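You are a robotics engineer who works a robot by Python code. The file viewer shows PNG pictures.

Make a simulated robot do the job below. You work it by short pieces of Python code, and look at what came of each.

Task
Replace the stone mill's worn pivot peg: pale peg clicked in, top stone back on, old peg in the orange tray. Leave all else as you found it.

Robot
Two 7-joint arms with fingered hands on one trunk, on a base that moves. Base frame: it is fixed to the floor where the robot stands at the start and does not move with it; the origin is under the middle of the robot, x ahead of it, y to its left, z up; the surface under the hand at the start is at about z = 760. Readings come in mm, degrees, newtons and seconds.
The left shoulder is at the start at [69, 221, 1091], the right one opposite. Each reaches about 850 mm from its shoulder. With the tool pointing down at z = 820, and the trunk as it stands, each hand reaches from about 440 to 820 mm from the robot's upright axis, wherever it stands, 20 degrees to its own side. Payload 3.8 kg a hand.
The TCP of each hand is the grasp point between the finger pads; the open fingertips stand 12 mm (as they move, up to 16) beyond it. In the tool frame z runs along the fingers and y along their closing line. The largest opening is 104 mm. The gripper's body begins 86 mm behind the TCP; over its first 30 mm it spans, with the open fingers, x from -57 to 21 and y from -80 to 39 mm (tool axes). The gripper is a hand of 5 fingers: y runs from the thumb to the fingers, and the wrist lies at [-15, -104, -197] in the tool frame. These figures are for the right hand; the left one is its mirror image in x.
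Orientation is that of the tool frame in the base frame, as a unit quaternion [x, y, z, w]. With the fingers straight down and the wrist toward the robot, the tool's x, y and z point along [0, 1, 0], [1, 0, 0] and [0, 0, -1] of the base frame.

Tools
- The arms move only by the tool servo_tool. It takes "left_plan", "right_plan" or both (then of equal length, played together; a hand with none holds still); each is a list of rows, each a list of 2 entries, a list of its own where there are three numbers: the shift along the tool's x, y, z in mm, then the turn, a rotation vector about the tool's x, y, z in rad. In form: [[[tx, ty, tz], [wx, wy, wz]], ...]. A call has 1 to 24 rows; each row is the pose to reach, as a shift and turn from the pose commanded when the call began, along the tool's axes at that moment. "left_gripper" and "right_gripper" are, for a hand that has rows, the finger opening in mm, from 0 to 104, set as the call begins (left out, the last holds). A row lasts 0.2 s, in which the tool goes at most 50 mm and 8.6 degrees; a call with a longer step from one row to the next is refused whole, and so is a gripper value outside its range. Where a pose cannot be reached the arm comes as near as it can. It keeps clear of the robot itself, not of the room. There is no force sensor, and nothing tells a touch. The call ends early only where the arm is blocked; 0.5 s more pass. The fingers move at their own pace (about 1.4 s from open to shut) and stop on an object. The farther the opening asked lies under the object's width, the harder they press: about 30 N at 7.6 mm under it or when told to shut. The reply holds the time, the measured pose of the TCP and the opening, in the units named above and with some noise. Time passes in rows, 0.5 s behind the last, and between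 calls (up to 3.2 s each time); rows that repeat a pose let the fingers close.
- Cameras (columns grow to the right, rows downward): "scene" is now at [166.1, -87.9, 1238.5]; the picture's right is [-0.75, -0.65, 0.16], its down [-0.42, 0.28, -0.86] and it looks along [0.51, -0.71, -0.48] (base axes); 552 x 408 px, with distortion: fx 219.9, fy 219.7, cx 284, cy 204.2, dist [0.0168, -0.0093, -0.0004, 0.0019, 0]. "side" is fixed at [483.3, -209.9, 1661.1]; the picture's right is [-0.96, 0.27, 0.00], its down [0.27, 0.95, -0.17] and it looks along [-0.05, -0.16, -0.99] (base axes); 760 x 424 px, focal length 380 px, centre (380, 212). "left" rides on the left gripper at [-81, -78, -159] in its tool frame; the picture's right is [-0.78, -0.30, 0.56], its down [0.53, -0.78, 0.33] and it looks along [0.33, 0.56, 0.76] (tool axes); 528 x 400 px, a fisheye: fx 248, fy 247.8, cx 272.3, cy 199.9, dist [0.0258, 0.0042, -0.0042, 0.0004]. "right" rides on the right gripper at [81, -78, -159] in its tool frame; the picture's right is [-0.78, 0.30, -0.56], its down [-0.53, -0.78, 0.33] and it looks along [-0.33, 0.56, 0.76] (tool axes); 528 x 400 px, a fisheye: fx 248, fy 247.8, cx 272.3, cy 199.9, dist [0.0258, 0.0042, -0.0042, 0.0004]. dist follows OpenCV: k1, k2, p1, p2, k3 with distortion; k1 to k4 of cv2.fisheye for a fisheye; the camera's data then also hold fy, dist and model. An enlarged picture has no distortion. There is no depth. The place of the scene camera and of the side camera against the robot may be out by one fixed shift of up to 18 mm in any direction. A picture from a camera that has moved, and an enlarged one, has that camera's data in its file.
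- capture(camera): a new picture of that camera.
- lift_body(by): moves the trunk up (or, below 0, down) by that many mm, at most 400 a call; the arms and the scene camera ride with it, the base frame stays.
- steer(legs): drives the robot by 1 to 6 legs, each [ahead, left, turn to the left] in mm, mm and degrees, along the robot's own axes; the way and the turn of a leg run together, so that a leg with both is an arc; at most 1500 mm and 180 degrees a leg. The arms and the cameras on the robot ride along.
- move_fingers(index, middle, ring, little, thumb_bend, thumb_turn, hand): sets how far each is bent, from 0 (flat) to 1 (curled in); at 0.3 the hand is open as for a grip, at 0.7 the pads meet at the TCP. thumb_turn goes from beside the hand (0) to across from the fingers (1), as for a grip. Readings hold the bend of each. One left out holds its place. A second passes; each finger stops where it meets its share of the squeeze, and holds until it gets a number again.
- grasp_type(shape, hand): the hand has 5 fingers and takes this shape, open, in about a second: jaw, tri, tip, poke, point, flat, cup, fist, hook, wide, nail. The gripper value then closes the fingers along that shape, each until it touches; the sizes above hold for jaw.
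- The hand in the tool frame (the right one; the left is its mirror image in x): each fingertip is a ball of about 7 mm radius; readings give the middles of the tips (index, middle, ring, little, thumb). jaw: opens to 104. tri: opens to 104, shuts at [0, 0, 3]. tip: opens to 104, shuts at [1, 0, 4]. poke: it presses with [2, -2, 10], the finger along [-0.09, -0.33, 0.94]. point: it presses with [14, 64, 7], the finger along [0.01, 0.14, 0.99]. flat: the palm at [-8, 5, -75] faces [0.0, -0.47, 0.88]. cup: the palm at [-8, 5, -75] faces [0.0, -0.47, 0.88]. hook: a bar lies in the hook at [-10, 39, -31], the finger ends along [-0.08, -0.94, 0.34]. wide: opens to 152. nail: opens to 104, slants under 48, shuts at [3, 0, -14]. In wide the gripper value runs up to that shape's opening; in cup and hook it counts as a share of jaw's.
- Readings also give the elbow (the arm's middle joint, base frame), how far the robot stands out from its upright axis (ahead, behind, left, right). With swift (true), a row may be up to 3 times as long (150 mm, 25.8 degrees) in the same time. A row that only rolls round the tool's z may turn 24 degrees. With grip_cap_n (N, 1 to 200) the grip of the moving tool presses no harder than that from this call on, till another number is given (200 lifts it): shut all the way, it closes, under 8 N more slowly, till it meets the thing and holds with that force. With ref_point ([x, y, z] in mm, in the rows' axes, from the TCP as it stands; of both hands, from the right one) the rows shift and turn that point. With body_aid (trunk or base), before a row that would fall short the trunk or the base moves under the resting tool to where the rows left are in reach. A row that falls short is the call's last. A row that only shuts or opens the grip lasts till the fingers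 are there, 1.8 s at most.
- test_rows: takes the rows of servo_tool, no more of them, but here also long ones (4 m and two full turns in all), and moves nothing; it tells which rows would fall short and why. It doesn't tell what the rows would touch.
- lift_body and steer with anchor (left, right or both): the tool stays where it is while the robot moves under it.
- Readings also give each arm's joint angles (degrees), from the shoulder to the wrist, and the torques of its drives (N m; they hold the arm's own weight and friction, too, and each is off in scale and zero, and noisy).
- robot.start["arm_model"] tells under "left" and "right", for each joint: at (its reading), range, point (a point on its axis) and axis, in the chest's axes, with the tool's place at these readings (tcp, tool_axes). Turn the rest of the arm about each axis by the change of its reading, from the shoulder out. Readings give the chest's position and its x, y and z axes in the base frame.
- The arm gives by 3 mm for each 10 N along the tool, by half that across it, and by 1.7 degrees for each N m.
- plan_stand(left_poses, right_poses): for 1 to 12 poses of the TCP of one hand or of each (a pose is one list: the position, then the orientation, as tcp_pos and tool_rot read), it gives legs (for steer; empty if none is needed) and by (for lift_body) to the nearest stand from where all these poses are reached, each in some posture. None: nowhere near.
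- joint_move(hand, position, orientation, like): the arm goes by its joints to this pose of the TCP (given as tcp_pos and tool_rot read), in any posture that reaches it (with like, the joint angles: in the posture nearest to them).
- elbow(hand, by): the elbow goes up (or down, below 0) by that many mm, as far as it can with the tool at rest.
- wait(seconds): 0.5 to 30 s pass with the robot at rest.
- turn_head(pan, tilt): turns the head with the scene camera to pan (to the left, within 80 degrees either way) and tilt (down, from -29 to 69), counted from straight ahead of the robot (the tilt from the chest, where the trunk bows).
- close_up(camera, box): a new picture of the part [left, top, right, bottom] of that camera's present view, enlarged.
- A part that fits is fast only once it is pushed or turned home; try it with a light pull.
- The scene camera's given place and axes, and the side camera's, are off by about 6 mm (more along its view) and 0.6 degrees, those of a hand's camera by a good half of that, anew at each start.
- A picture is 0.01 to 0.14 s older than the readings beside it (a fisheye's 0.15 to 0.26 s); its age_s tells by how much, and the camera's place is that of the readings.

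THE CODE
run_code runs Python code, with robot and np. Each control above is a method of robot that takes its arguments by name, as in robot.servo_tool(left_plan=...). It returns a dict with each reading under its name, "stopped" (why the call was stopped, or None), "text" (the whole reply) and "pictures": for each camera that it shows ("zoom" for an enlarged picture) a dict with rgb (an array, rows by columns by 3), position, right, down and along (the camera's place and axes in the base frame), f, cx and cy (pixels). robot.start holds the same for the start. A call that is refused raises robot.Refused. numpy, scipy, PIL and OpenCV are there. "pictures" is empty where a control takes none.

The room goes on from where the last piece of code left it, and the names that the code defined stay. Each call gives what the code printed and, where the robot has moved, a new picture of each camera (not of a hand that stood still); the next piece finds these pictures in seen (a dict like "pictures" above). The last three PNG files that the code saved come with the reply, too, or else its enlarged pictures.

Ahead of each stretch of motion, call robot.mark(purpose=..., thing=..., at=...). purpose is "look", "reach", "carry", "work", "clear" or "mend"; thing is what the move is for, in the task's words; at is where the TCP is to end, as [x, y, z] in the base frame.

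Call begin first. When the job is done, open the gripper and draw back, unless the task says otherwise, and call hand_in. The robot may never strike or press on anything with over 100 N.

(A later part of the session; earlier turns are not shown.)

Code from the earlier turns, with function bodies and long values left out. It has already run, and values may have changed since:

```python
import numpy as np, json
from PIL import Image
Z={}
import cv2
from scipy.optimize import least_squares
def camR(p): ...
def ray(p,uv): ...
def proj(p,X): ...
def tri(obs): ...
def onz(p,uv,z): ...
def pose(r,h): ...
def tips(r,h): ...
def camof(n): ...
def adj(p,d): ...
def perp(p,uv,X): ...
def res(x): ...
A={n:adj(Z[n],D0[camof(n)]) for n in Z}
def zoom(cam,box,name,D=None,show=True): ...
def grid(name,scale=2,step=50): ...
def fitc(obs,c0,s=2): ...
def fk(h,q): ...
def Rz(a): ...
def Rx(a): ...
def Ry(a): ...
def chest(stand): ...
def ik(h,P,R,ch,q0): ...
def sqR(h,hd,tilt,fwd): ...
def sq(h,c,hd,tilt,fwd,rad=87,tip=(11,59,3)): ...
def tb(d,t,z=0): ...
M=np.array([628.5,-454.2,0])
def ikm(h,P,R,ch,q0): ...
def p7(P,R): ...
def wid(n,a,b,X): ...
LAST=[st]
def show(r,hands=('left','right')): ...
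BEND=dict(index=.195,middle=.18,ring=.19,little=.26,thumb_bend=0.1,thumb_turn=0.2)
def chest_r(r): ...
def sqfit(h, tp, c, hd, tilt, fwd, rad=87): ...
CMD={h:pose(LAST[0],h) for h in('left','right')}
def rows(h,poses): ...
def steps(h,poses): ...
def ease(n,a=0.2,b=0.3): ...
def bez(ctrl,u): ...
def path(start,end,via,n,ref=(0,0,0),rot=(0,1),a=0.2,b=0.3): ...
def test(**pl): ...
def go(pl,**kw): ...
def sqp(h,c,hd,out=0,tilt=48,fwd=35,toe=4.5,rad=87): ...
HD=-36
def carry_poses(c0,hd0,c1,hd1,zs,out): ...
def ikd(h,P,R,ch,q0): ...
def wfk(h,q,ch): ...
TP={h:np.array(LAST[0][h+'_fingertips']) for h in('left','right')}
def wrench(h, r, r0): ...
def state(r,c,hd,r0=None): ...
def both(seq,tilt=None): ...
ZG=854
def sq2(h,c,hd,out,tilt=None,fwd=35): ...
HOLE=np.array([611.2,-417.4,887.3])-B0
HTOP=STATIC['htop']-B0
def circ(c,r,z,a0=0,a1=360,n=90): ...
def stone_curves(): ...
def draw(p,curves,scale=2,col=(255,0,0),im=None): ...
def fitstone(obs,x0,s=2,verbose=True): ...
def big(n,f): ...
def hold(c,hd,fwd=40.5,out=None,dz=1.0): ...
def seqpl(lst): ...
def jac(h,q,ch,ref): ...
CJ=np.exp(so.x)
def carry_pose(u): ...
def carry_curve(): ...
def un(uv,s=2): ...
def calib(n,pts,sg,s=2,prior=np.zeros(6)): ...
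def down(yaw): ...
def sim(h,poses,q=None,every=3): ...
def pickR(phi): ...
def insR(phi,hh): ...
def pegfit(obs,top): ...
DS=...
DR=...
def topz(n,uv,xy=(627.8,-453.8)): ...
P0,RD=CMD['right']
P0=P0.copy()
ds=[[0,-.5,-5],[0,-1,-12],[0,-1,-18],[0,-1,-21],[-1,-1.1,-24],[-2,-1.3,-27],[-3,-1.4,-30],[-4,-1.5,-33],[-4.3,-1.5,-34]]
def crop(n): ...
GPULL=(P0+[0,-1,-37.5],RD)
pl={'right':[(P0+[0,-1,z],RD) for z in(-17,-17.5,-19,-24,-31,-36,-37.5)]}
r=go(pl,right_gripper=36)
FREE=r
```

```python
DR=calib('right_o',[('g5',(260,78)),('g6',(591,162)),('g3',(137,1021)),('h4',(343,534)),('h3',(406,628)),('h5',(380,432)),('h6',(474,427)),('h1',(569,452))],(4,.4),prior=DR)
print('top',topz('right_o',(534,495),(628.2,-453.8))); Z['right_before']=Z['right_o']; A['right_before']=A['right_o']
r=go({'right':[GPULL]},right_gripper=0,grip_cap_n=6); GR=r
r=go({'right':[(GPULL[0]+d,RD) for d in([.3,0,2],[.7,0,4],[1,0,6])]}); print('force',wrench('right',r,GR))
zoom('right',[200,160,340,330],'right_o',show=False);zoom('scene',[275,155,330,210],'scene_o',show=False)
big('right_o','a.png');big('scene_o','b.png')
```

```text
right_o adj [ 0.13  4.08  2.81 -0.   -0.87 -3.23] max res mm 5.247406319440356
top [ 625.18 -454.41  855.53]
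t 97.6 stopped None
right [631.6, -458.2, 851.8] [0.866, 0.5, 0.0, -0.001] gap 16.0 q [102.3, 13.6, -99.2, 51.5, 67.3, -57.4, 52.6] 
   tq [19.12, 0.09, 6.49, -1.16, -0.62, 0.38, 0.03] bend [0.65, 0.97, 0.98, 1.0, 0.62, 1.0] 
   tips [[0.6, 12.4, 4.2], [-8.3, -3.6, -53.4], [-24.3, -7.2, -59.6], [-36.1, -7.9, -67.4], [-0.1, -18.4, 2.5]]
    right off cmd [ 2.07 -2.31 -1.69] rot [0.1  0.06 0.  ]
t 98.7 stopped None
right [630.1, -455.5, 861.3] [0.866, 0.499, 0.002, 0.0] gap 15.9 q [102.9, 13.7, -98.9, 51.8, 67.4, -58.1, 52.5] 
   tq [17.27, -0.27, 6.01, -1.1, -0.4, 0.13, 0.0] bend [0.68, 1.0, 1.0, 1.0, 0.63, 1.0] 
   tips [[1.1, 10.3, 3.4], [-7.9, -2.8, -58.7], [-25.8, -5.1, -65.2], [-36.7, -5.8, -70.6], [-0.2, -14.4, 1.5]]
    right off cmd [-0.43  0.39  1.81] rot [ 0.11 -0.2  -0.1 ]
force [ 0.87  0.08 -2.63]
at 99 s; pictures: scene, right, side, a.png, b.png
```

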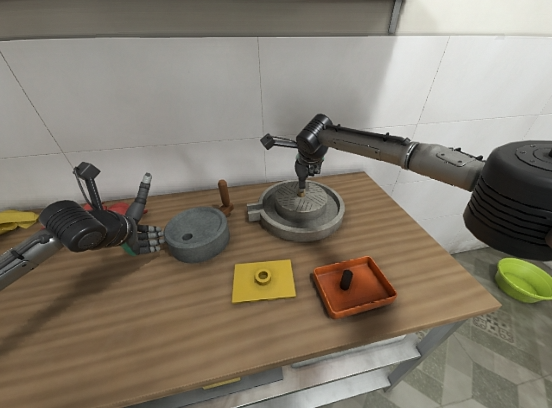

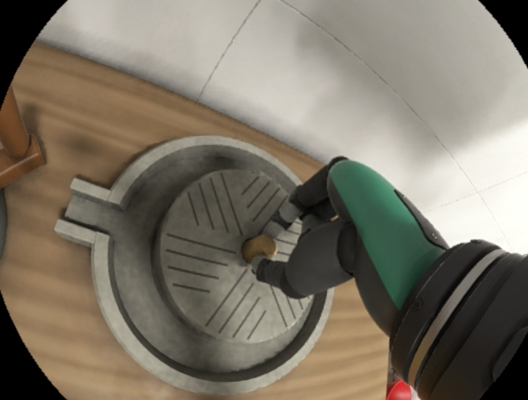

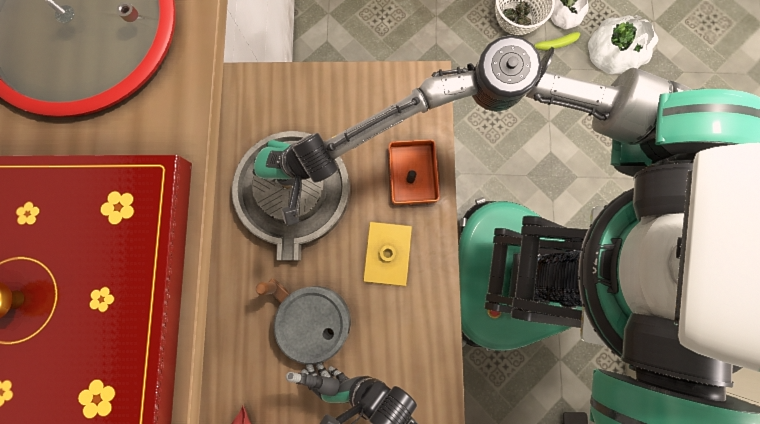

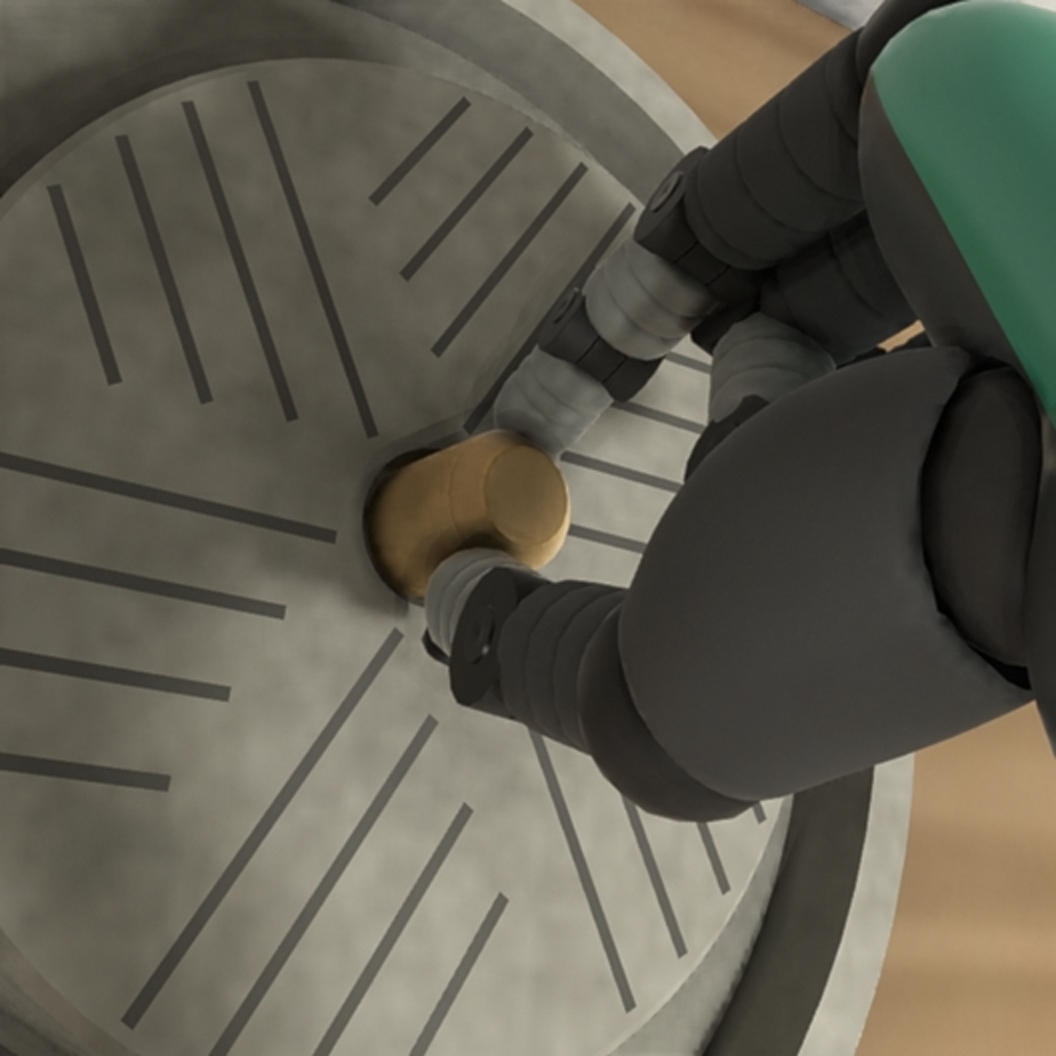

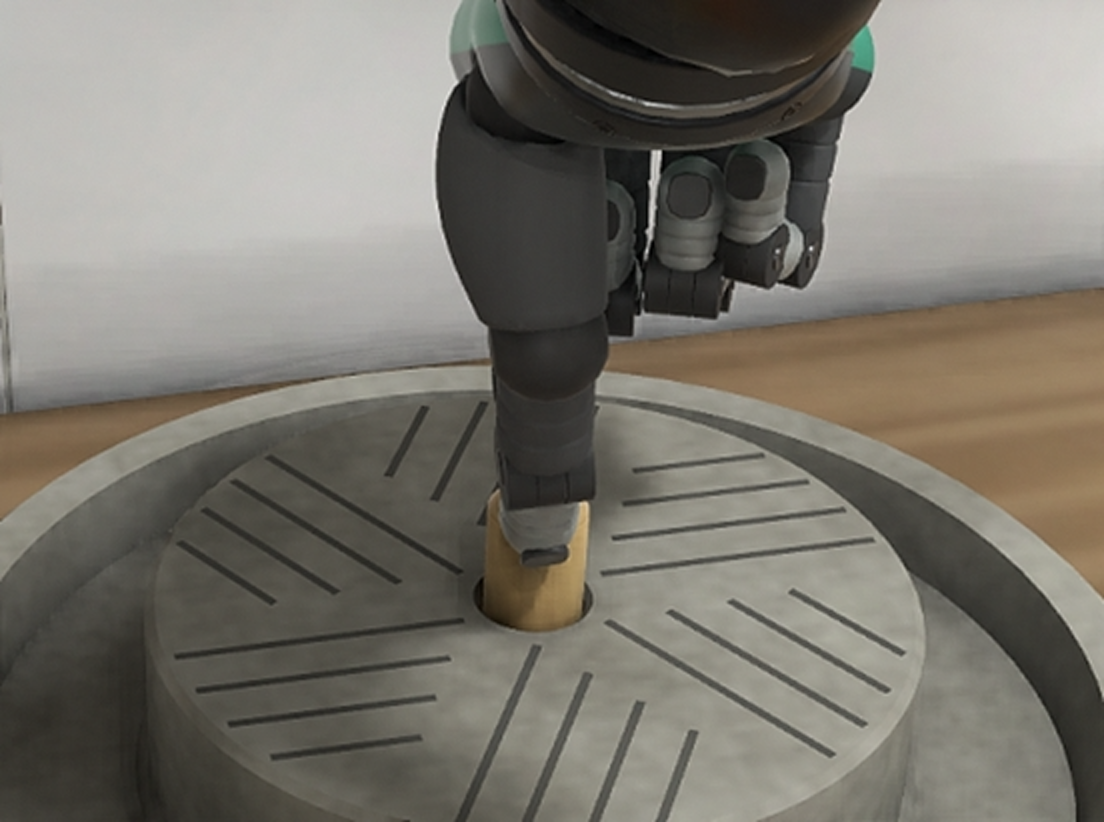

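```python
DRb=calib('right_before',[('g5',(260,78)),('g3',(137,1021)),('h4',(343,534)),('h3',(406,628)),('h5',(380,432)),('h6',(474,427)),('h1',(569,452))],(4,.4))
print('top before',topz('right_before',(534,495),(628.2,-453.8)))
Z['right_mid']=Z['right_o']
DRm=calib('right_mid',[('g5',(253,82)),('g6',(633,205)),('g3',(128,1023)),('g2',(630,1008)),('h4',(335,537)),('h3',(398,631)),('h5',(373,435)),('h6',(468,430)),('h1',(563,456))],(8,.4))
print('top mid',topz('right_mid',(526,495),(628.2,-453.8)),'cam z',A['right_before']['position'],A['right_mid']['position'])
zoom('right',[200,160,340,330],'right_o',show=False);zoom('scene',[275,155,330,210],'scene_o',show=False)
big('right_o','a.png');big('scene_o','b.png')
```

```text
right_before adj [-2.57 -5.69  5.61  2.71 -0.77 -1.16] max res mm 6.6727431717590235
top before [ 625.97 -454.37  855.39]
right_mid adj [-4.4  -1.77 -2.55  0.8  -0.62 -0.25] max res mm 7.35594961244702
top mid [ 626.79 -454.16  856.31] cam z [ 600.13 -352.69 1017.31] [ 599.   -346.77 1017.45]
at 99 s; pictures: a.png, b.png
```

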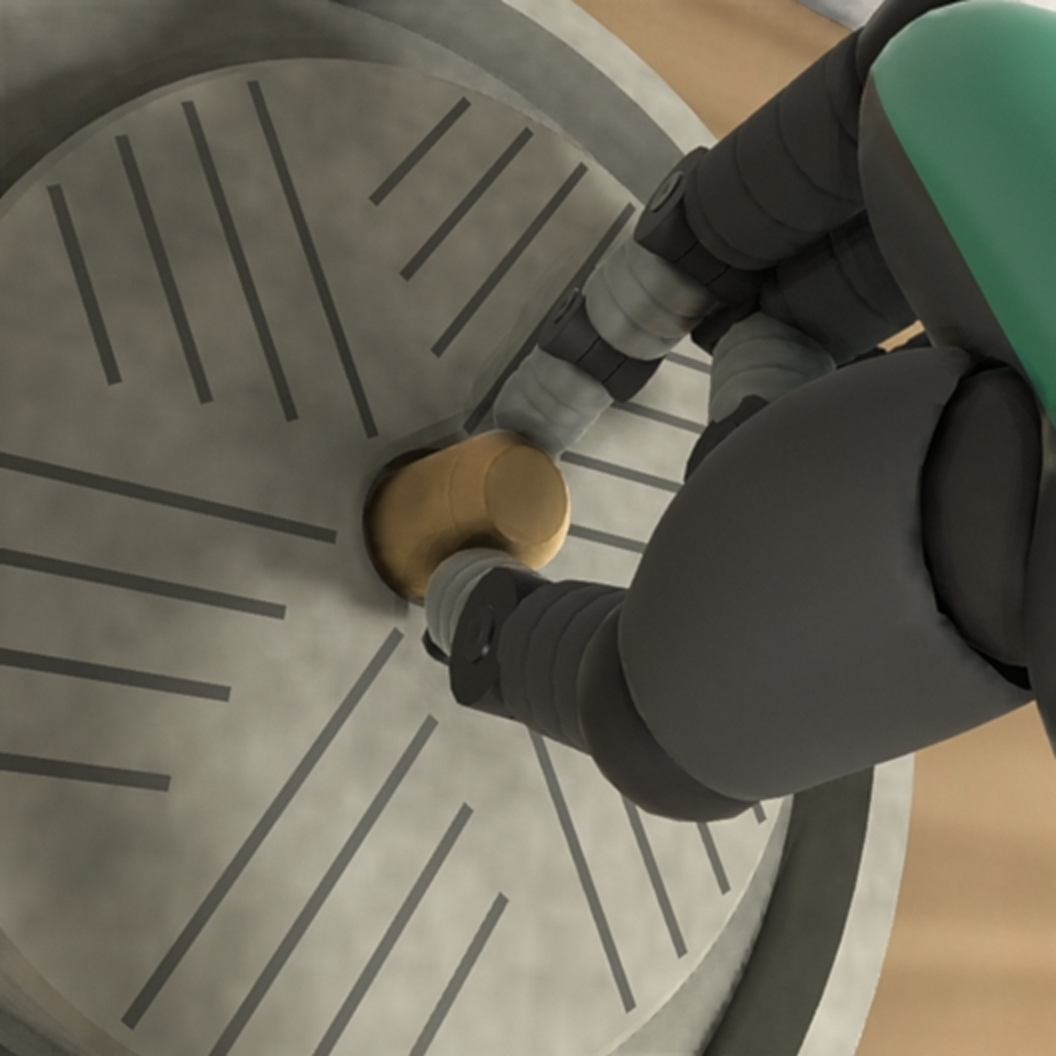

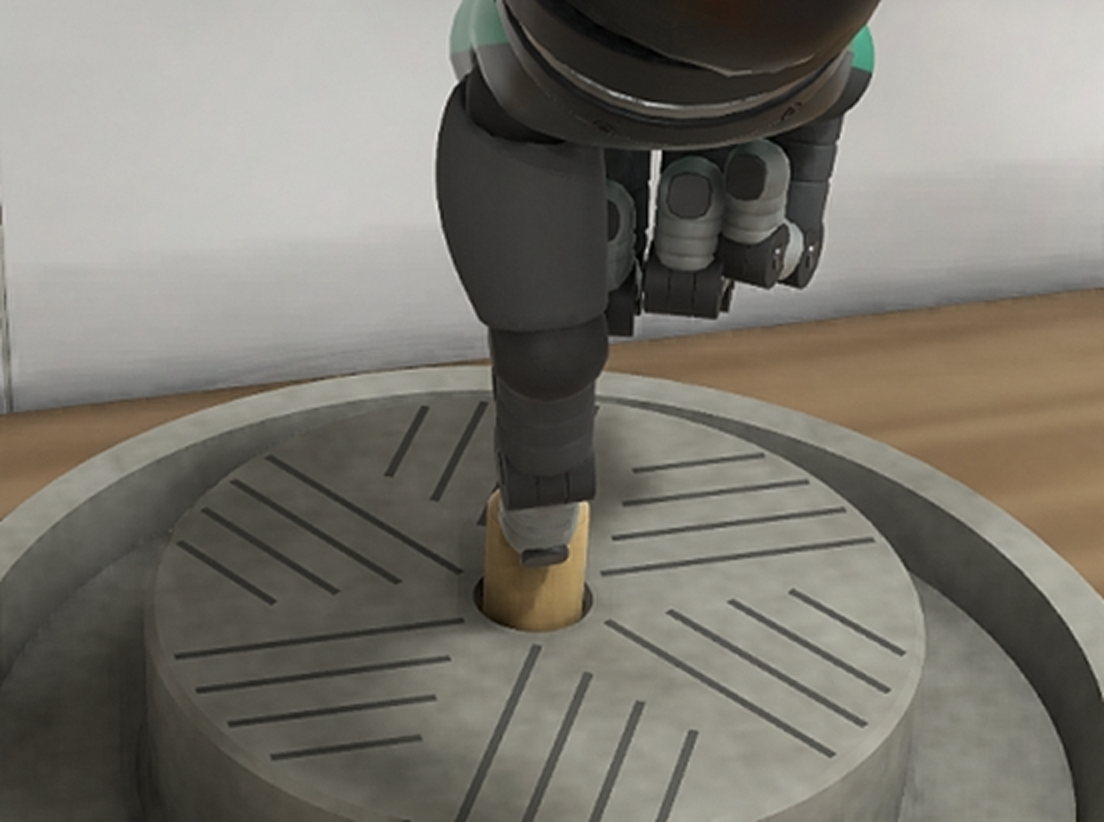

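```python
P1=CMD['right'][0]
pl={'right':[(P1+[0,0,z],RD) for z in(2,8,20,36,48,52)]}
robot.mark(purpose='clear',thing='pale peg',at=[float(x) for x in pl['right'][-1][0]])
r=go(pl,right_gripper=60,grip_cap_n=200)
robot.mark(purpose='reach',thing='top stone',at=[630.,-190.,845.])
for h in('right','left'):
    r=robot.move_fingers(hand=h,**BEND)
show(r)
zoom('scene',[275,155,330,210],'scene_o',show=False);zoom('right',[200,160,340,330],'right_o',show=False);zoom('side',[225,250,365,400],'side_b',show=False)
big('scene_o','a.png');big('right_o','b.png');big('side_b','c.png')
```

```text
t 100.4 stopped None
right [633.1, -455.8, 911.5] [0.867, 0.499, 0.001, -0.002] gap 58.5 q [107.1, 13.2, -97.4, 50.8, 70.9, -62.1, 49.3] 
   tq [19.02, 0.72, 6.35, -1.36, -0.79, 0.49, 0.05] bend [0.47, 0.93, 0.96, 0.97, 0.48, 1.0] 
   tips [[0.2, 37.6, 4.6], [-8.9, -4.7, -47.1], [-24.8, -7.1, -57.6], [-37.5, -8.1, -63.3], [-0.2, -38.3, 3.2]]
    right off cmd [2.57 0.09 0.01] rot [ 0.26  0.02 -0.16]
t 103.0 stopped None
left [646.9, -91.3, 845.3] [0.189, 0.84, -0.429, 0.274] gap 153.8 q [37.0, 59.8, -30.4, 113.5, 41.9, -64.3, 143.2] 
   tq [10.38, 6.11, 6.38, 3.06, -0.49, 0.69, -0.09] bend [0.19, 0.18, 0.19, 0.26, 0.08, 0.19] 
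   tips [[-8.6, 73.5, -4.8], [10.5, 78.3, -1.2], [28.2, 75.5, -6.1], [44.5, 58.6, -20.2], [-99.5, -55.9, -62.2]]
right [633.0, -455.7, 911.4] [0.866, 0.5, 0.001, -0.002] gap 151.3 q [107.1, 13.2, -97.4, 50.9, 70.8, -62.1, 49.3] 
   tq [18.88, 0.71, 6.4, -1.59, -0.72, 0.51, 0.09] bend [0.19, 0.34, 0.45, 0.63, 0.04, 0.33] 
   tips [[8.9, 74.3, -4.6], [-11.0, 55.7, -1.7], [-27.9, 43.1, -8.5], [-39.1, 24.1, -21.5], [93.9, -61.4, -51.1]]
at 103 s; pictures: scene, right, side, a.png, b.png, c.png
```

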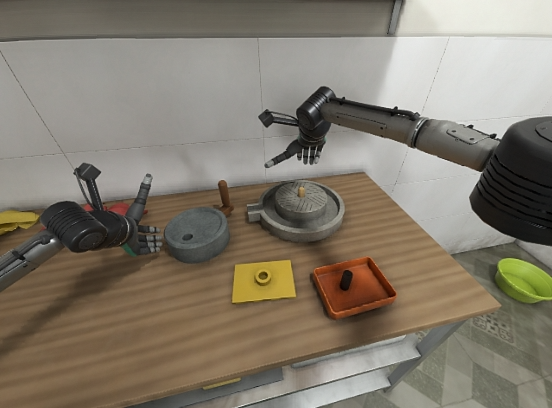

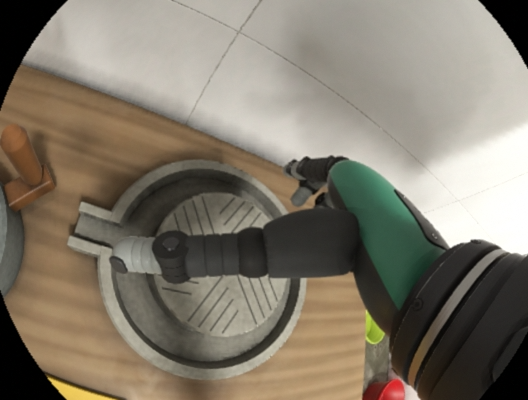

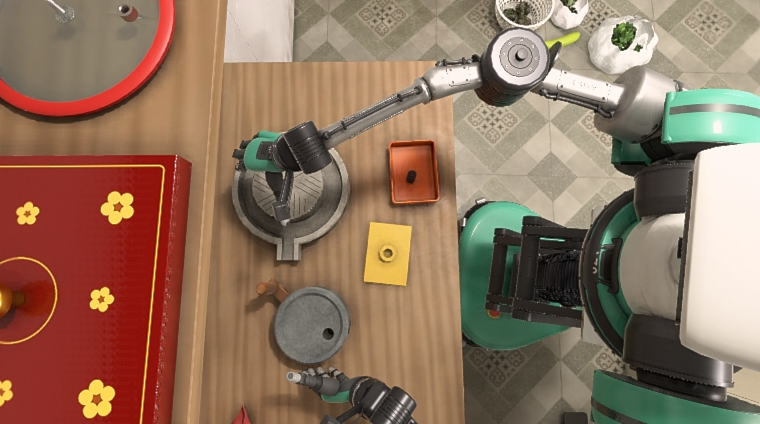

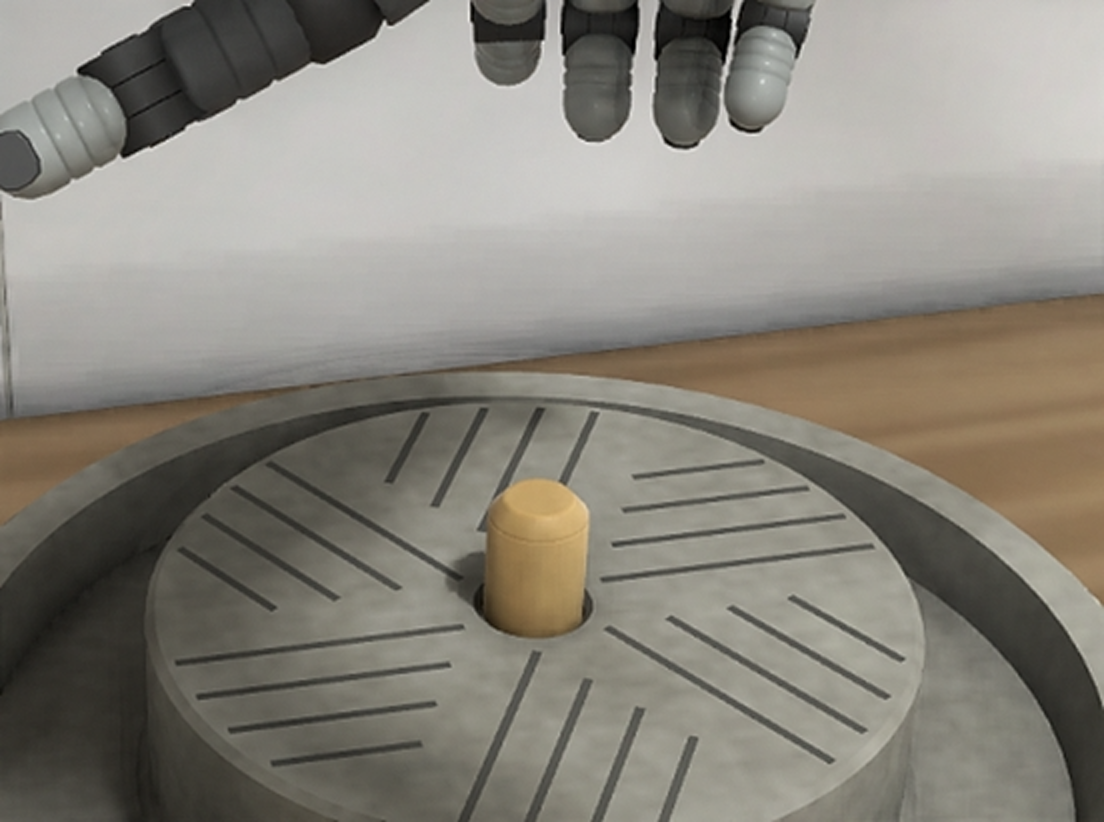

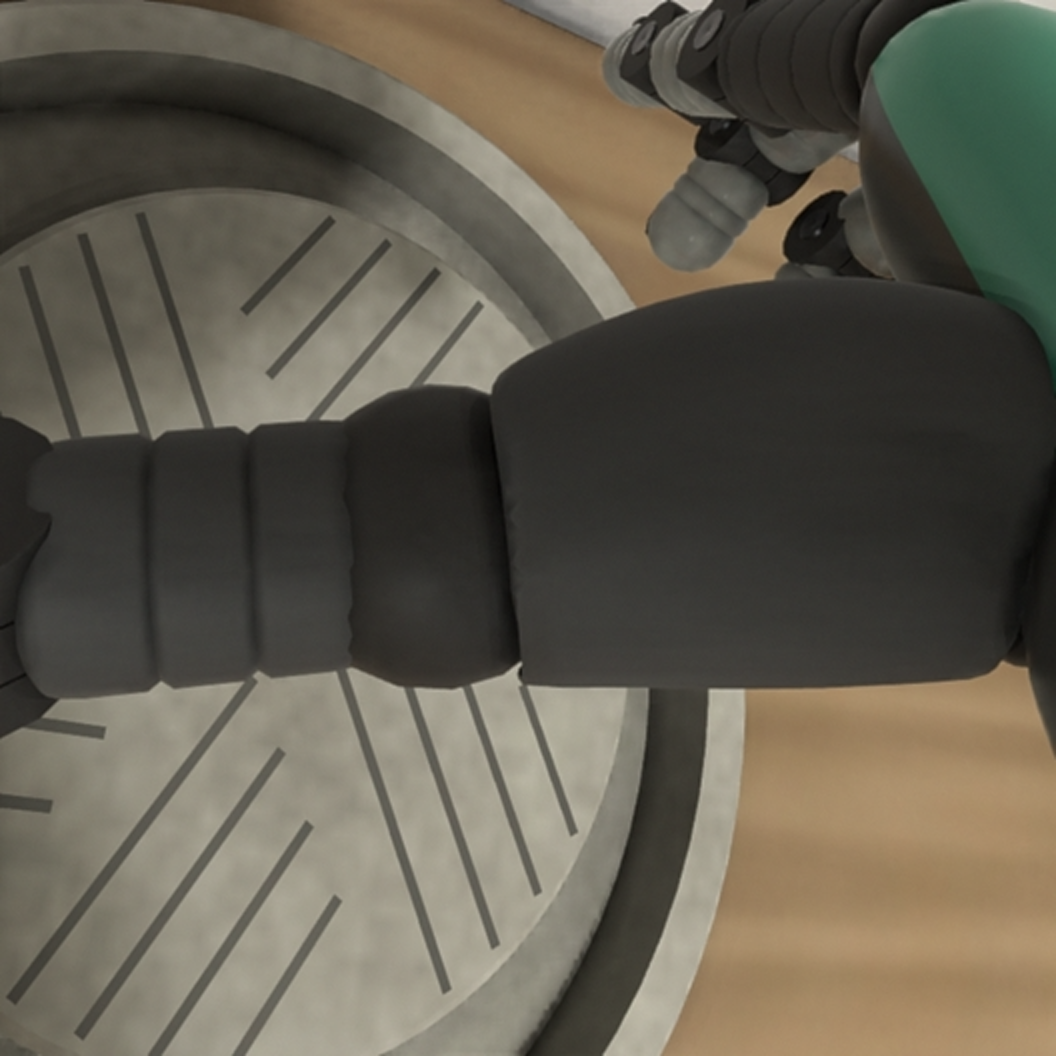

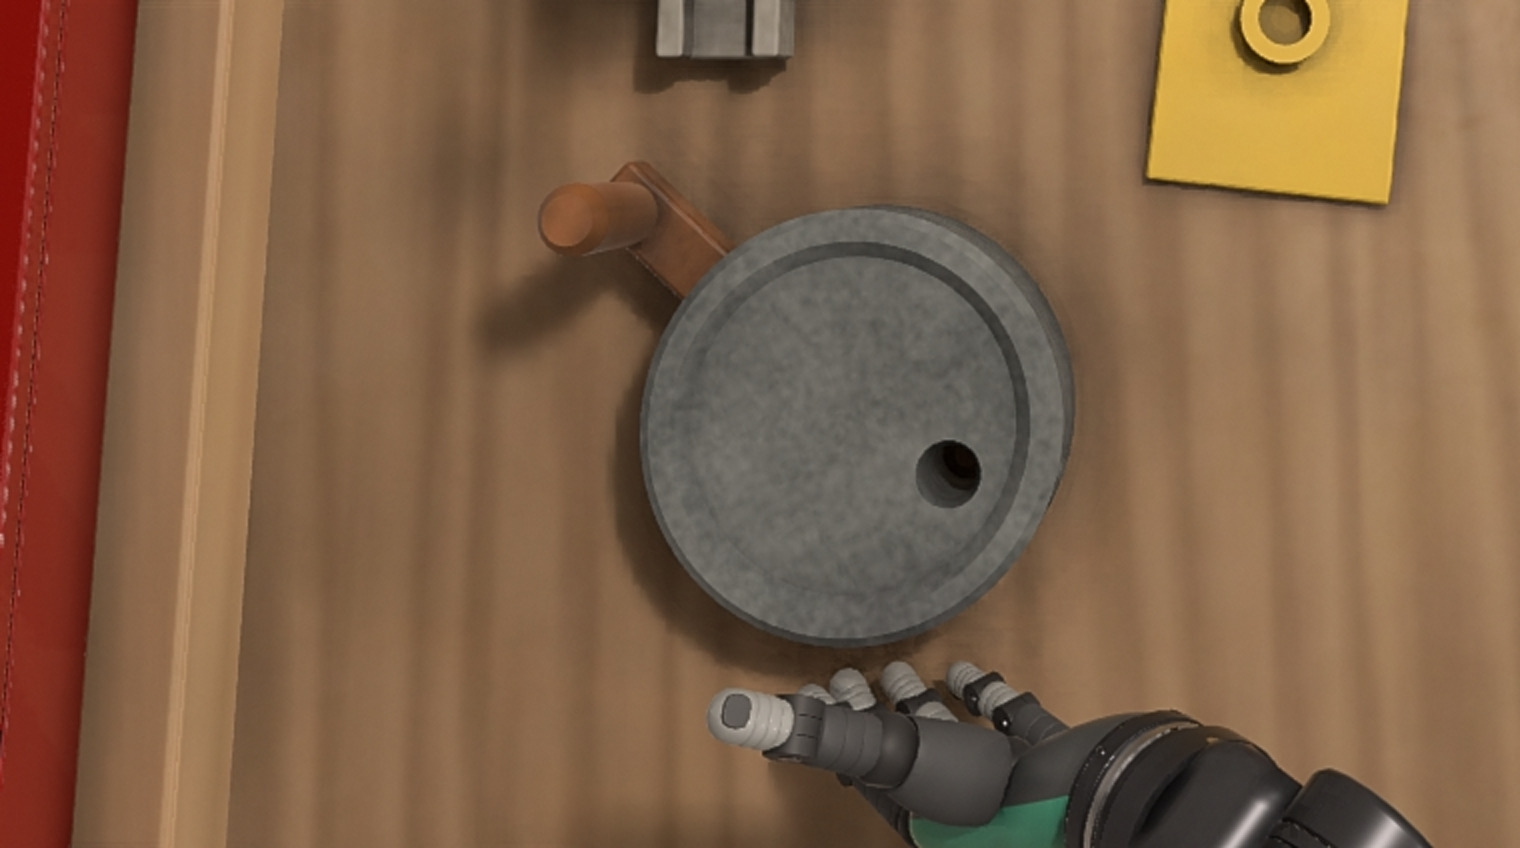

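```python
DS=calib('scene_o',[('g1',(872,546)),('g2',(831,762)),('g4',(176,663)),('g5',(268,463)),('g6',(596,412)),('h2',(607,628)),('h3',(537,652)),('h4',(463,627)),('h1',(601,580))],(2,.15),prior=DS)
print('pale top',topz('scene_o',(539,498)),'(old peg 858.5, before the press 859.9)')
W=np.array([onz(A['side_b'],un(uv),762+55)[:2] for uv in[(641,430),(680,560),(760,630),(840,646),(960,610),(1040,515),(660,335),(760,232),(860,207)]])
s=least_squares(lambda x:np.linalg.norm(W-x[:2],axis=1)-x[2],[646,-140,80]); print('stone',s.x,np.abs(s.fun).max())
hh=onz(A['side_b'],un((566,221)),762+130); ho=onz(A['side_b'],un((948,473)),762+54.3)
v=hh[:2]-ho[:2]; v0=(HTOP-HOLE)[:2]; yaw=np.degrees(np.arctan2(v[1],v[0])-np.arctan2(v0[1],v0[0])); print('yaw',yaw,'centre by hole',ho-Rz(yaw)@HOLE)
S2=np.r_[s.x[:2],0]; HS=HD+24; ZS=784
ch=chest_r(LAST[0])
end=sq2('right',S2+[0,0,ZS],HS,7)
via=[np.array([670,-400,975.]),S2+Rz(HS)@[0,-135,0]+[0,0,960],S2+Rz(HS)@[10,-112,0]+[0,0,860]]
pr=path(CMD['right'],end,via,19,ref=TP['right'][1],rot=(0,.85),a=.15,b=.3); print(steps('right',pr)); q=sim('right',pr)
for P,R in pr[::2]: print('idx',np.round(P+R@TP['right'][0]),'lit',np.round(P+R@TP['right'][3]),'th',np.round(P+R@[99,-56,-62]))
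back=[hold(S2+[0,0,ZS],HS,fwd=35),hold(S2+[0,0,ZS+60],HS),hold(S2+[0,0,ZG+100],HS)]+[hold(S2+(M-S2)*u+[0,0,ZG+100],HS-24*u) for u in(.25,.5,.75,1)]+[hold(M+[0,0,ZG+5],HD)]
q=sim('right',[b['right'] for b in back],q,1)
t=test(right=pr[1::2]+[pr[-1]]+[b['right'] for b in back],left=[CMD['left']]*10+[b['left'] for b in back])
```

```text
scene_o adj [-8.94  2.28  0.42  0.25 -0.28 -0.05] max res mm 0.3728277081326042
pale top [ 627.87 -453.69  858.39] (old peg 858.5, before the press 859.9)
stone [ 651.47 -144.88   79.67] 0.867101055094011
yaw 23.619495554559474 centre by hole [ 650.97 -144.44  762.  ]
(np.float64(29.7), np.float64(6.6))
0 [ 630. -451.  914.] [107.  14. -97.  52.  71. -63.  51.] 0.0 elbow [ 206. -457. 1115.]
3 [ 626. -387.  947.] [110.  13. -94.  58.  73. -68.  69.] 0.0 elbow [ 206. -454. 1128.]
6 [ 620. -307.  968.] [110.  12. -90.  66.  75. -71.  94.] 0.0 elbow [ 208. -450. 1132.]
9 [ 618. -239.  956.] [107.  11. -89.  73.  72. -69. 121.] 0.0 elbow [ 213. -445. 1116.]
12 [ 627. -202.  910.] [ 99.  10. -89.  77.  64. -61. 145.] 0.0 elbow [ 216. -441. 1077.]
15 [ 635. -187.  857.] [ 93.   7. -91.  74.  58. -55. 153.] 0.0 elbow [ 220. -428. 1046.]
18 [ 638. -183.  838.] [ 91.   6. -92.  71.  56. -54. 154.] 0.0 elbow [ 222. -421. 1037.]
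idx [ 697. -482.  918.] lit [ 658. -520.  933.] th [ 633. -338.  978.]
idx [ 691. -452.  936.] lit [ 648. -486.  945.] th [ 640. -310. 1011.]
idx [ 681. -406.  953.] lit [ 633. -435.  955.] th [ 648. -273. 1050.]
idx [ 669. -361.  957.] lit [ 617. -382.  954.] th [ 652. -242. 1075.]
idx [ 659. -317.  946.] lit [ 604. -329.  938.] th [ 653. -218. 1082.]
idx [ 652. -282.  916.] lit [ 597. -284.  905.] th [ 655. -208. 1067.]
idx [ 652. -260.  874.] lit [ 598. -252.  861.] th [ 658. -214. 1035.]
idx [ 655. -249.  832.] lit [ 602. -235.  819.] th [ 661. -215.  997.]
idx [ 658. -242.  806.] lit [ 605. -229.  793.] th [ 664. -209.  971.]
idx [ 659. -240.  797.] lit [ 606. -227.  784.] th [ 665. -207.  962.]
0 [ 645. -134.  843.] [ 90.   0. -91.  67.  57. -50. 153.] 0.0 elbow [ 231. -394. 1031.]
1 [ 640. -132.  901.] [ 95.   4. -90.  75.  53. -54. 158.] 0.0 elbow [ 229. -411. 1054.]
2 [ 640. -132. 1011.] [104.   3. -82.  75.  62. -62. 152.] 0.0 elbow [ 232. -410. 1104.]
3 [ 636. -209. 1011.] [103.  13. -82.  81.  61. -64. 155.] 0.0 elbow [ 209. -453. 1102.]
4 [ 631. -285. 1011.] [103.  21. -82.  84.  61. -64. 155.] 0.0 elbow [ 184. -487. 1100.]
5 [ 627. -361. 1011.] [103.  28. -81.  84.  61. -64. 155.] 0.0 elbow [ 160. -512. 1099.]
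6 [ 623. -438. 1011.] [102.  33. -81.  82.  62. -64. 153.] 0.0 elbow [ 140. -530. 1098.]
7 [ 623. -438.  916.] [ 94.  34. -85.  83.  53. -56. 158.] 0.0 elbow [ 136. -531. 1059.]
right max step (np.float64(110.0), np.float64(13.3))
left max step (np.float64(110.0), np.float64(6.1))
every row is in reach
left fingertips at the last pose, as now bent (base frame): [[672.0, -437.0, 874.0], [663.0, -433.0, 856.0], [648.0, -422.0, 849.0], [628.0, -407.0, 856.0], [641.0, -447.0, 1039.0]]
right fingertips at the last pose, as now bent (base frame): [[627.0, -501.0, 876.0], [618.0, -476.0, 874.0], [603.0, -460.0, 873.0], [585.0, -445.0, 884.0], [631.0, -458.0, 1037.0]]
at 103 s; pictures: scene, side
```

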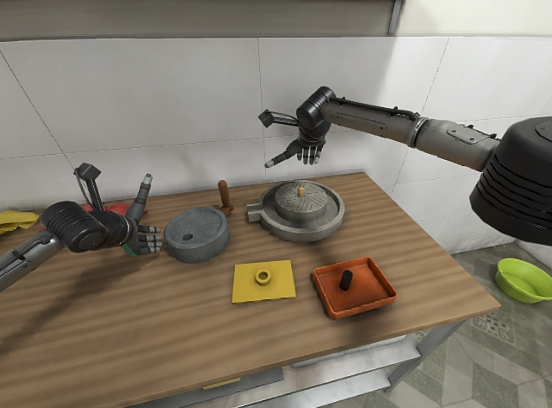

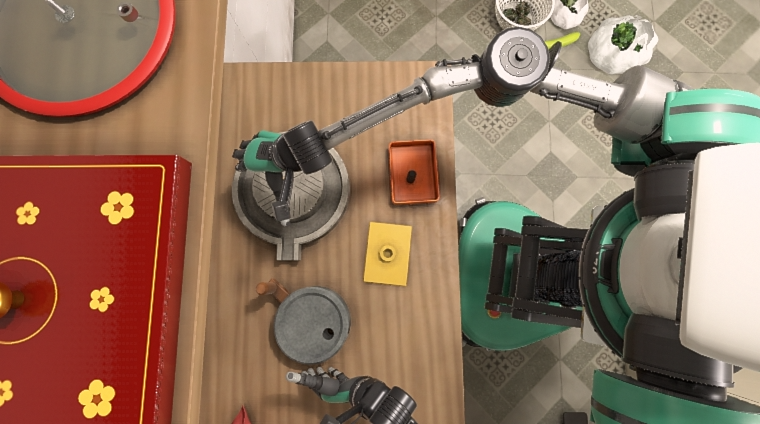

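```python
pL=path(CMD['left'],sq2('left',S2+[0,0,ZS],HS,7),[],8)
pl={'right':pr,'left':[CMD['left']]*11+pL}
robot.mark(purpose='reach',thing='top stone',at=[float(x) for x in pr[-1][0]])
r=go(pl); PRE2=r; state(r,S2,HS)
zoom('side',[225,250,365,400],'side_b',show=False);zoom('right',[160,120,360,390],'right_a',show=False);zoom('left',[170,130,400,390],'left_a',show=False)
big('side_b','a.png');Image.fromarray(np.hstack([Z['right_a']['rgb'],Z['left_a']['rgb']])).save('b.png')
ch=chest_r(r); qq={h:np.array(r[h+'_joint angles']) for h in('left','right')}
for c,hd in[(S2+[0,0,ZS],HS),(S2+[0,0,ZG+100],HS),((S2+M)/2+[0,0,ZG+100],HS-12),(M+[0,0,ZG+100],HD),(M+[0,0,ZG+30],HD)]:
    H=hold(c,hd); line=[]
    for h in('left','right'):
        s=1 if h=='left' else -1
        q,e=ikd(h,*H[h],ch,qq[h]); qq[h]=q
        J=jac(h,q,ch,TP[h][:4].mean(0)); F=Rz(hd)@[0,s*45,-15]; tq=J[:3].T@F
        line.append((np.round(Rz(hd).T@(J[:3]@(CJ*tq))*1000),np.round(tq),np.round(q)))
    print('give L',line[0][0],'R',line[1][0],'sum',line[0][0][1]-line[1][0][1],'tq',line[0][1],line[1][1])
```

```text
t 107.4 stopped None
right [635.3, -182.2, 836.0] [0.867, -0.004, 0.33, -0.373] gap 154.4 q [91.6, 6.2, -92.5, 71.8, 56.5, -53.5, 153.8] 
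   tq [16.99, 0.1, 7.73, 0.63, -0.72, 0.4, 0.0] bend [0.19, 0.18, 0.19, 0.25, 0.03, 0.21] 
   tips [[8.9, 74.3, -4.6], [-11.0, 79.1, -1.1], [-29.3, 74.9, -6.0], [-45.5, 59.0, -20.9], [98.6, -57.5, -62.3]]
left [652.8, -103.6, 838.1] [0.178, 0.85, -0.43, 0.246] gap 153.9 q [41.1, 55.7, -32.0, 109.1, 44.2, -68.1, 140.4] 
   tq [11.89, 5.25, 6.33, 2.7, -0.31, 0.62, -0.08] bend [0.19, 0.18, 0.19, 0.26, 0.08, 0.19] 
   tips [[-8.6, 73.5, -4.8], [10.5, 78.3, -1.2], [28.2, 75.5, -6.1], [44.5, 58.6, -20.2], [-99.5, -55.9, -62.2]]
    right off cmd [-2.36  0.78 -1.63] rot [0.25 0.23 0.18]
    left off cmd [-1.62  1.05  0.81] rot [ 0.29  0.11 -0.18]
left tips f [ 26.    13.8   -3.84 -29.72] r [97.07 93.5  92.94 95.63] z [798.15 782.31 776.49 785.23]
   give (hand frame) [-1.8   0.69  0.81] [ 0.26  0.17 -0.18]
right tips f [ 25.79  12.86  -5.82 -31.56] r [96.34 92.55 91.2  95.73] z [795.12 778.91 773.69 782.3 ]
   give (hand frame) [-2.47  0.27 -1.63] [0.2  0.27 0.18]
give L [  3.  28. -11.] R [  4. -36. -17.] sum 64.0 tq [-11.  23.   1. -20.  -5. -11.  -0.] [ -5.  33. -13. -19.  -2. -12.  -0.]
give L [ 4. 25. -8.] R [  6. -32. -15.] sum 57.0 tq [-10.  22.   1. -15.  -6. -10.  -0.] [ -7.  29. -13. -16.  -4. -11.  -0.]
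give L [ 4. 29. -9.] R [  5. -31. -16.] sum 60.0 tq [ -9.  28.   2. -16.  -8. -10.  -0.] [ -9.  28. -13. -15.  -3. -12.  -0.]
give L [  3.  33. -13.] R [  5. -32. -17.] sum 65.0 tq [ -9.  34.  -1. -19.  -9.  -7.  -0.] [-11.  29. -12. -16.  -4. -12.  -0.]
give L [  2.  33. -14.] R [  4. -33. -18.] sum 66.0 tq [ -8.  35.   0. -20.  -9.  -7.  -0.] [-12.  30. -13. -17.  -3. -12.  -0.]
at 107 s; pictures: scene, right, left, side, a.png, b.png
```

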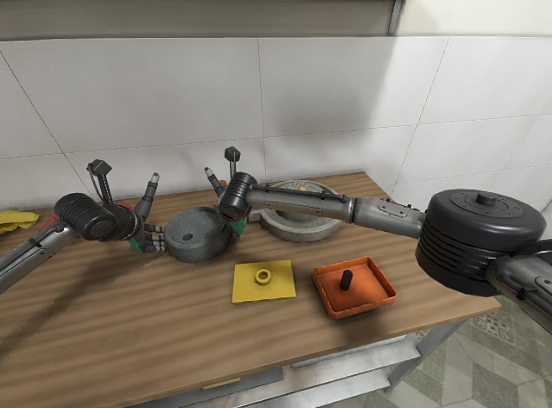

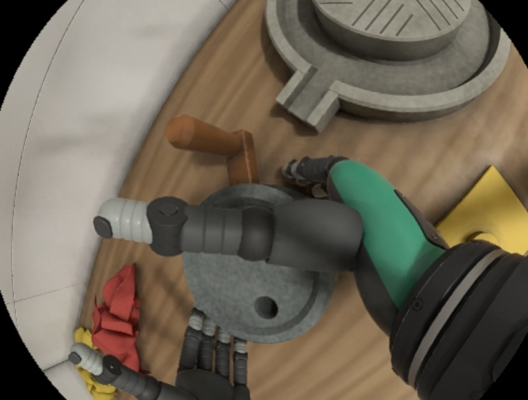

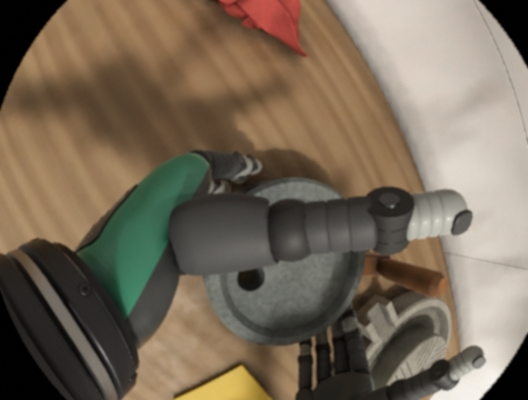

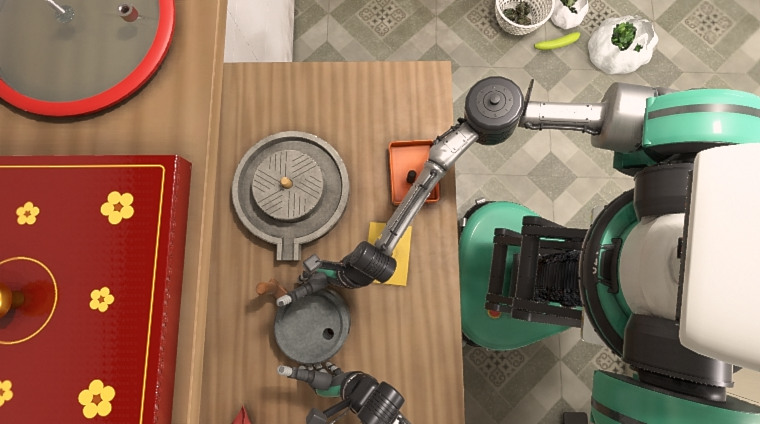

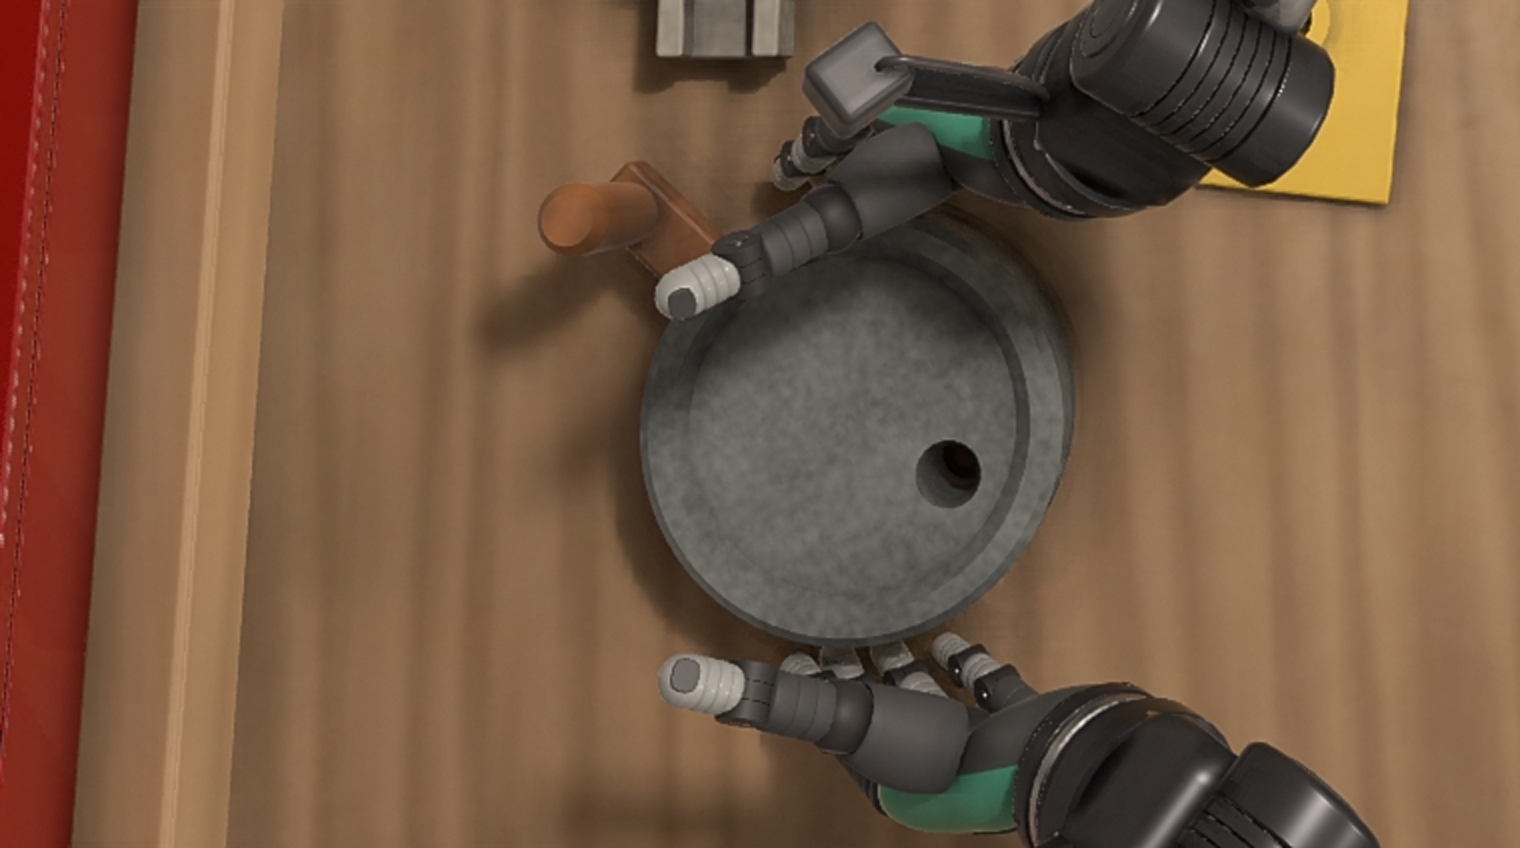

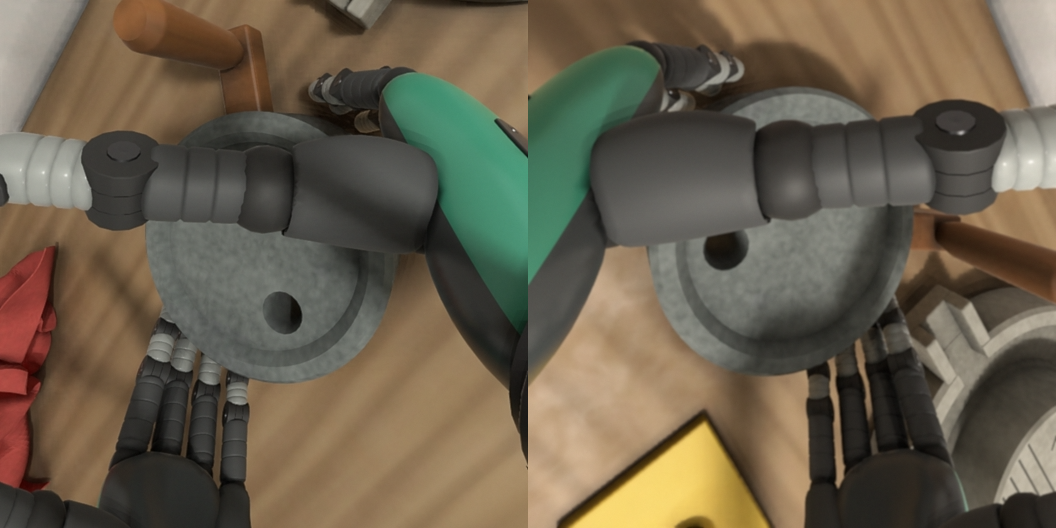

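```python
OUTS={'left':-45,'right':-53}
def hold2(c,hd,fwd=40.5,k=1.0,dz=3.0,gap=0,tilt=None):
    # k: share of the full squeeze; dz: right hand higher / left lower by this much
    return {h:sqp(h,np.array(c,float)+[0,0,dz if h=='right' else -dz],hd,out=OUTS[h]*k+gap,tilt=(52+5*k) if tilt is None else tilt,toe=6,fwd=fwd) for h in('left','right')}
S3=S2+Rz(HS)@[2.5,0,0]
sqz=[hold2(S3+[0,0,ZS],HS,35,0,0.5,gap=3)]+[hold2(S3+[0,0,ZS],HS,35,k,0.5) for k in(.04,.17,.32,.47,.62,.77,.9,1)]
lift=[hold2(S3+[0,0,ZS+z],HS,35+5.5*min(1,z/30),1,0.5+2.5*min(1,z/24)) for z in(4,10,16,21,26,31,36,40)]
t=test(**seqpl(sqz+lift))
if 'every row is in reach' in t['text']:
    robot.mark(purpose='reach',thing='top stone',at=[float(x) for x in sqz[-1]['right'][0]])
    r=go(seqpl(sqz)); state(r,S2,HS,PRE2)
    if not r['stopped']:
        robot.mark(purpose='carry',thing='top stone',at=[float(x) for x in lift[-1]['right'][0]])
        r=go(seqpl(lift)); state(r,S2,HS,PRE2)
    zoom('side',[225,250,365,400],'side_b',show=False);zoom('scene',[140,185,260,285],'scene_b',show=False);zoom('right',[160,80,360,340],'right_b1',show=False)
    big('side_b','a.png');big('scene_b','b.png');big('right_b1','c.png')
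```

```text
left max step (np.float64(6.1), np.float64(1.1))
right max step (np.float64(7.3), np.float64(1.1))
every row is in reach
left fingertips at the last pose, as now bent (base frame): [[687.0, -110.0, 837.0], [677.0, -110.0, 820.0], [660.0, -106.0, 813.0], [635.0, -100.0, 819.0], [663.0, -131.0, 1003.0]]
right fingertips at the last pose, as now bent (base frame): [[672.0, -183.0, 842.0], [663.0, -180.0, 824.0], [645.0, -176.0, 818.0], [620.0, -172.0, 823.0], [659.0, -154.0, 1008.0]]
t 109.7 stopped None
left [651.2, -123.3, 838.8] [0.188, 0.851, -0.423, 0.246] gap 156.1 q [43.5, 51.8, -33.7, 108.2, 41.1, -70.8, 140.1] 
   tq [16.35, -18.12, 1.91, 18.92, 6.66, 10.24, 0.3] bend [0.15, 0.12, 0.13, 0.19, 0.08, 0.19] 
   tips [[-8.3, 79.2, -8.1], [9.7, 88.7, -6.0], [27.6, 83.5, -12.1], [46.9, 64.5, -23.6], [-99.5, -55.9, -62.2]]
right [646.6, -160.4, 838.0] [0.876, -0.003, 0.324, -0.358] gap 156.9 q [92.1, 0.2, -92.5, 65.8, 57.1, -55.6, 152.8] 
   tq [14.3, -30.57, 15.65, 16.69, 3.22, 11.26, 0.22] bend [0.14, 0.13, 0.13, 0.19, 0.03, 0.21] 
   tips [[8.6, 80.4, -9.6], [-10.3, 86.9, -6.0], [-29.4, 82.8, -11.7], [-48.6, 64.3, -23.8], [98.6, -57.5, -62.3]]
    left off cmd [ 7.05 27.82 -1.42] rot [ 5.36 -0.99  1.95]
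    right off cmd [ -2.25 -31.85  -3.55] rot [-5.58  2.35 -2.88]
left tips f [ 30.12  20.15   0.93 -27.21] r [85.94 86.6  84.23 83.48] z [798.07 780.6  776.69 783.45]
   give (hand frame) [ 1.11 28.67 -1.42] [5.45 0.15 1.95]
   force by hand [  2.63 -44.58   1.93]
right tips f [ 31.69  20.13   0.45 -27.46] r [84.64 81.53 79.08 78.95] z [797.43 780.74 775.56 782.81]
   give (hand frame) [  4.42 -31.62  -3.55] [-5.95  1.14 -2.88]
   force by hand [10.04 47.39 -4.33]
t 111.2 stopped stopped in row 6 (left hand): the arm was blocked; the commanded pose is now the measured one
left [649.6, -115.5, 847.4] [0.198, 0.851, -0.406, 0.268] gap 152.6 q [42.2, 53.1, -33.2, 111.0, 37.8, -71.4, 141.4] 
   tq [14.91, -2.92, 5.95, 9.73, 1.62, 4.76, 0.09] bend [0.21, 0.18, 0.2, 0.31, 0.07, 0.19] 
   tips [[-9.3, 71.4, -4.0], [13.5, 78.8, -1.1], [32.7, 74.2, -5.9], [44.3, 55.9, -17.8], [-99.5, -55.9, -62.2]]
right [642.8, -170.5, 849.6] [0.872, 0.011, 0.349, -0.342] gap 152.9 q [93.0, 3.1, -93.3, 70.8, 52.4, -55.9, 156.6] 
   tq [16.8, -10.83, 11.5, 6.54, 0.13, 4.35, 0.09] bend [0.21, 0.19, 0.19, 0.28, 0.03, 0.21] 
   tips [[7.4, 70.9, -3.5], [-9.4, 77.2, -2.7], [-26.8, 74.7, -7.1], [-46.2, 58.2, -19.7], [98.6, -57.5, -62.3]]
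    left off cmd [ 10.76  34.95 -28.51] rot [7.22 1.49 2.98]
    right off cmd [ -0.89 -43.5  -32.62] rot [-5.61  4.26 -3.62]
left tips f [ 27.5  14.   -5.2 -27.4] r [85.74 84.42 82.8  82.63] z [813.49 793.57 786.94 796.76]
   give (hand frame) [  3.25  36.42 -28.51] [6.75 2.96 2.98]
   force by hand [  0.47 -16.45   3.99]
right tips f [ 30.22  20.     3.27 -24.58] r [84.67 84.33 82.4  82.52] z [814.22 799.73 792.77 797.11]
   give (hand frame) [  8.17 -42.74 -32.62] [-6.37  3.   -3.62]
   force by hand [ 2.97 16.67  0.49]
at 111 s; pictures: scene, right, left, side, a.png, b.png, c.png
```

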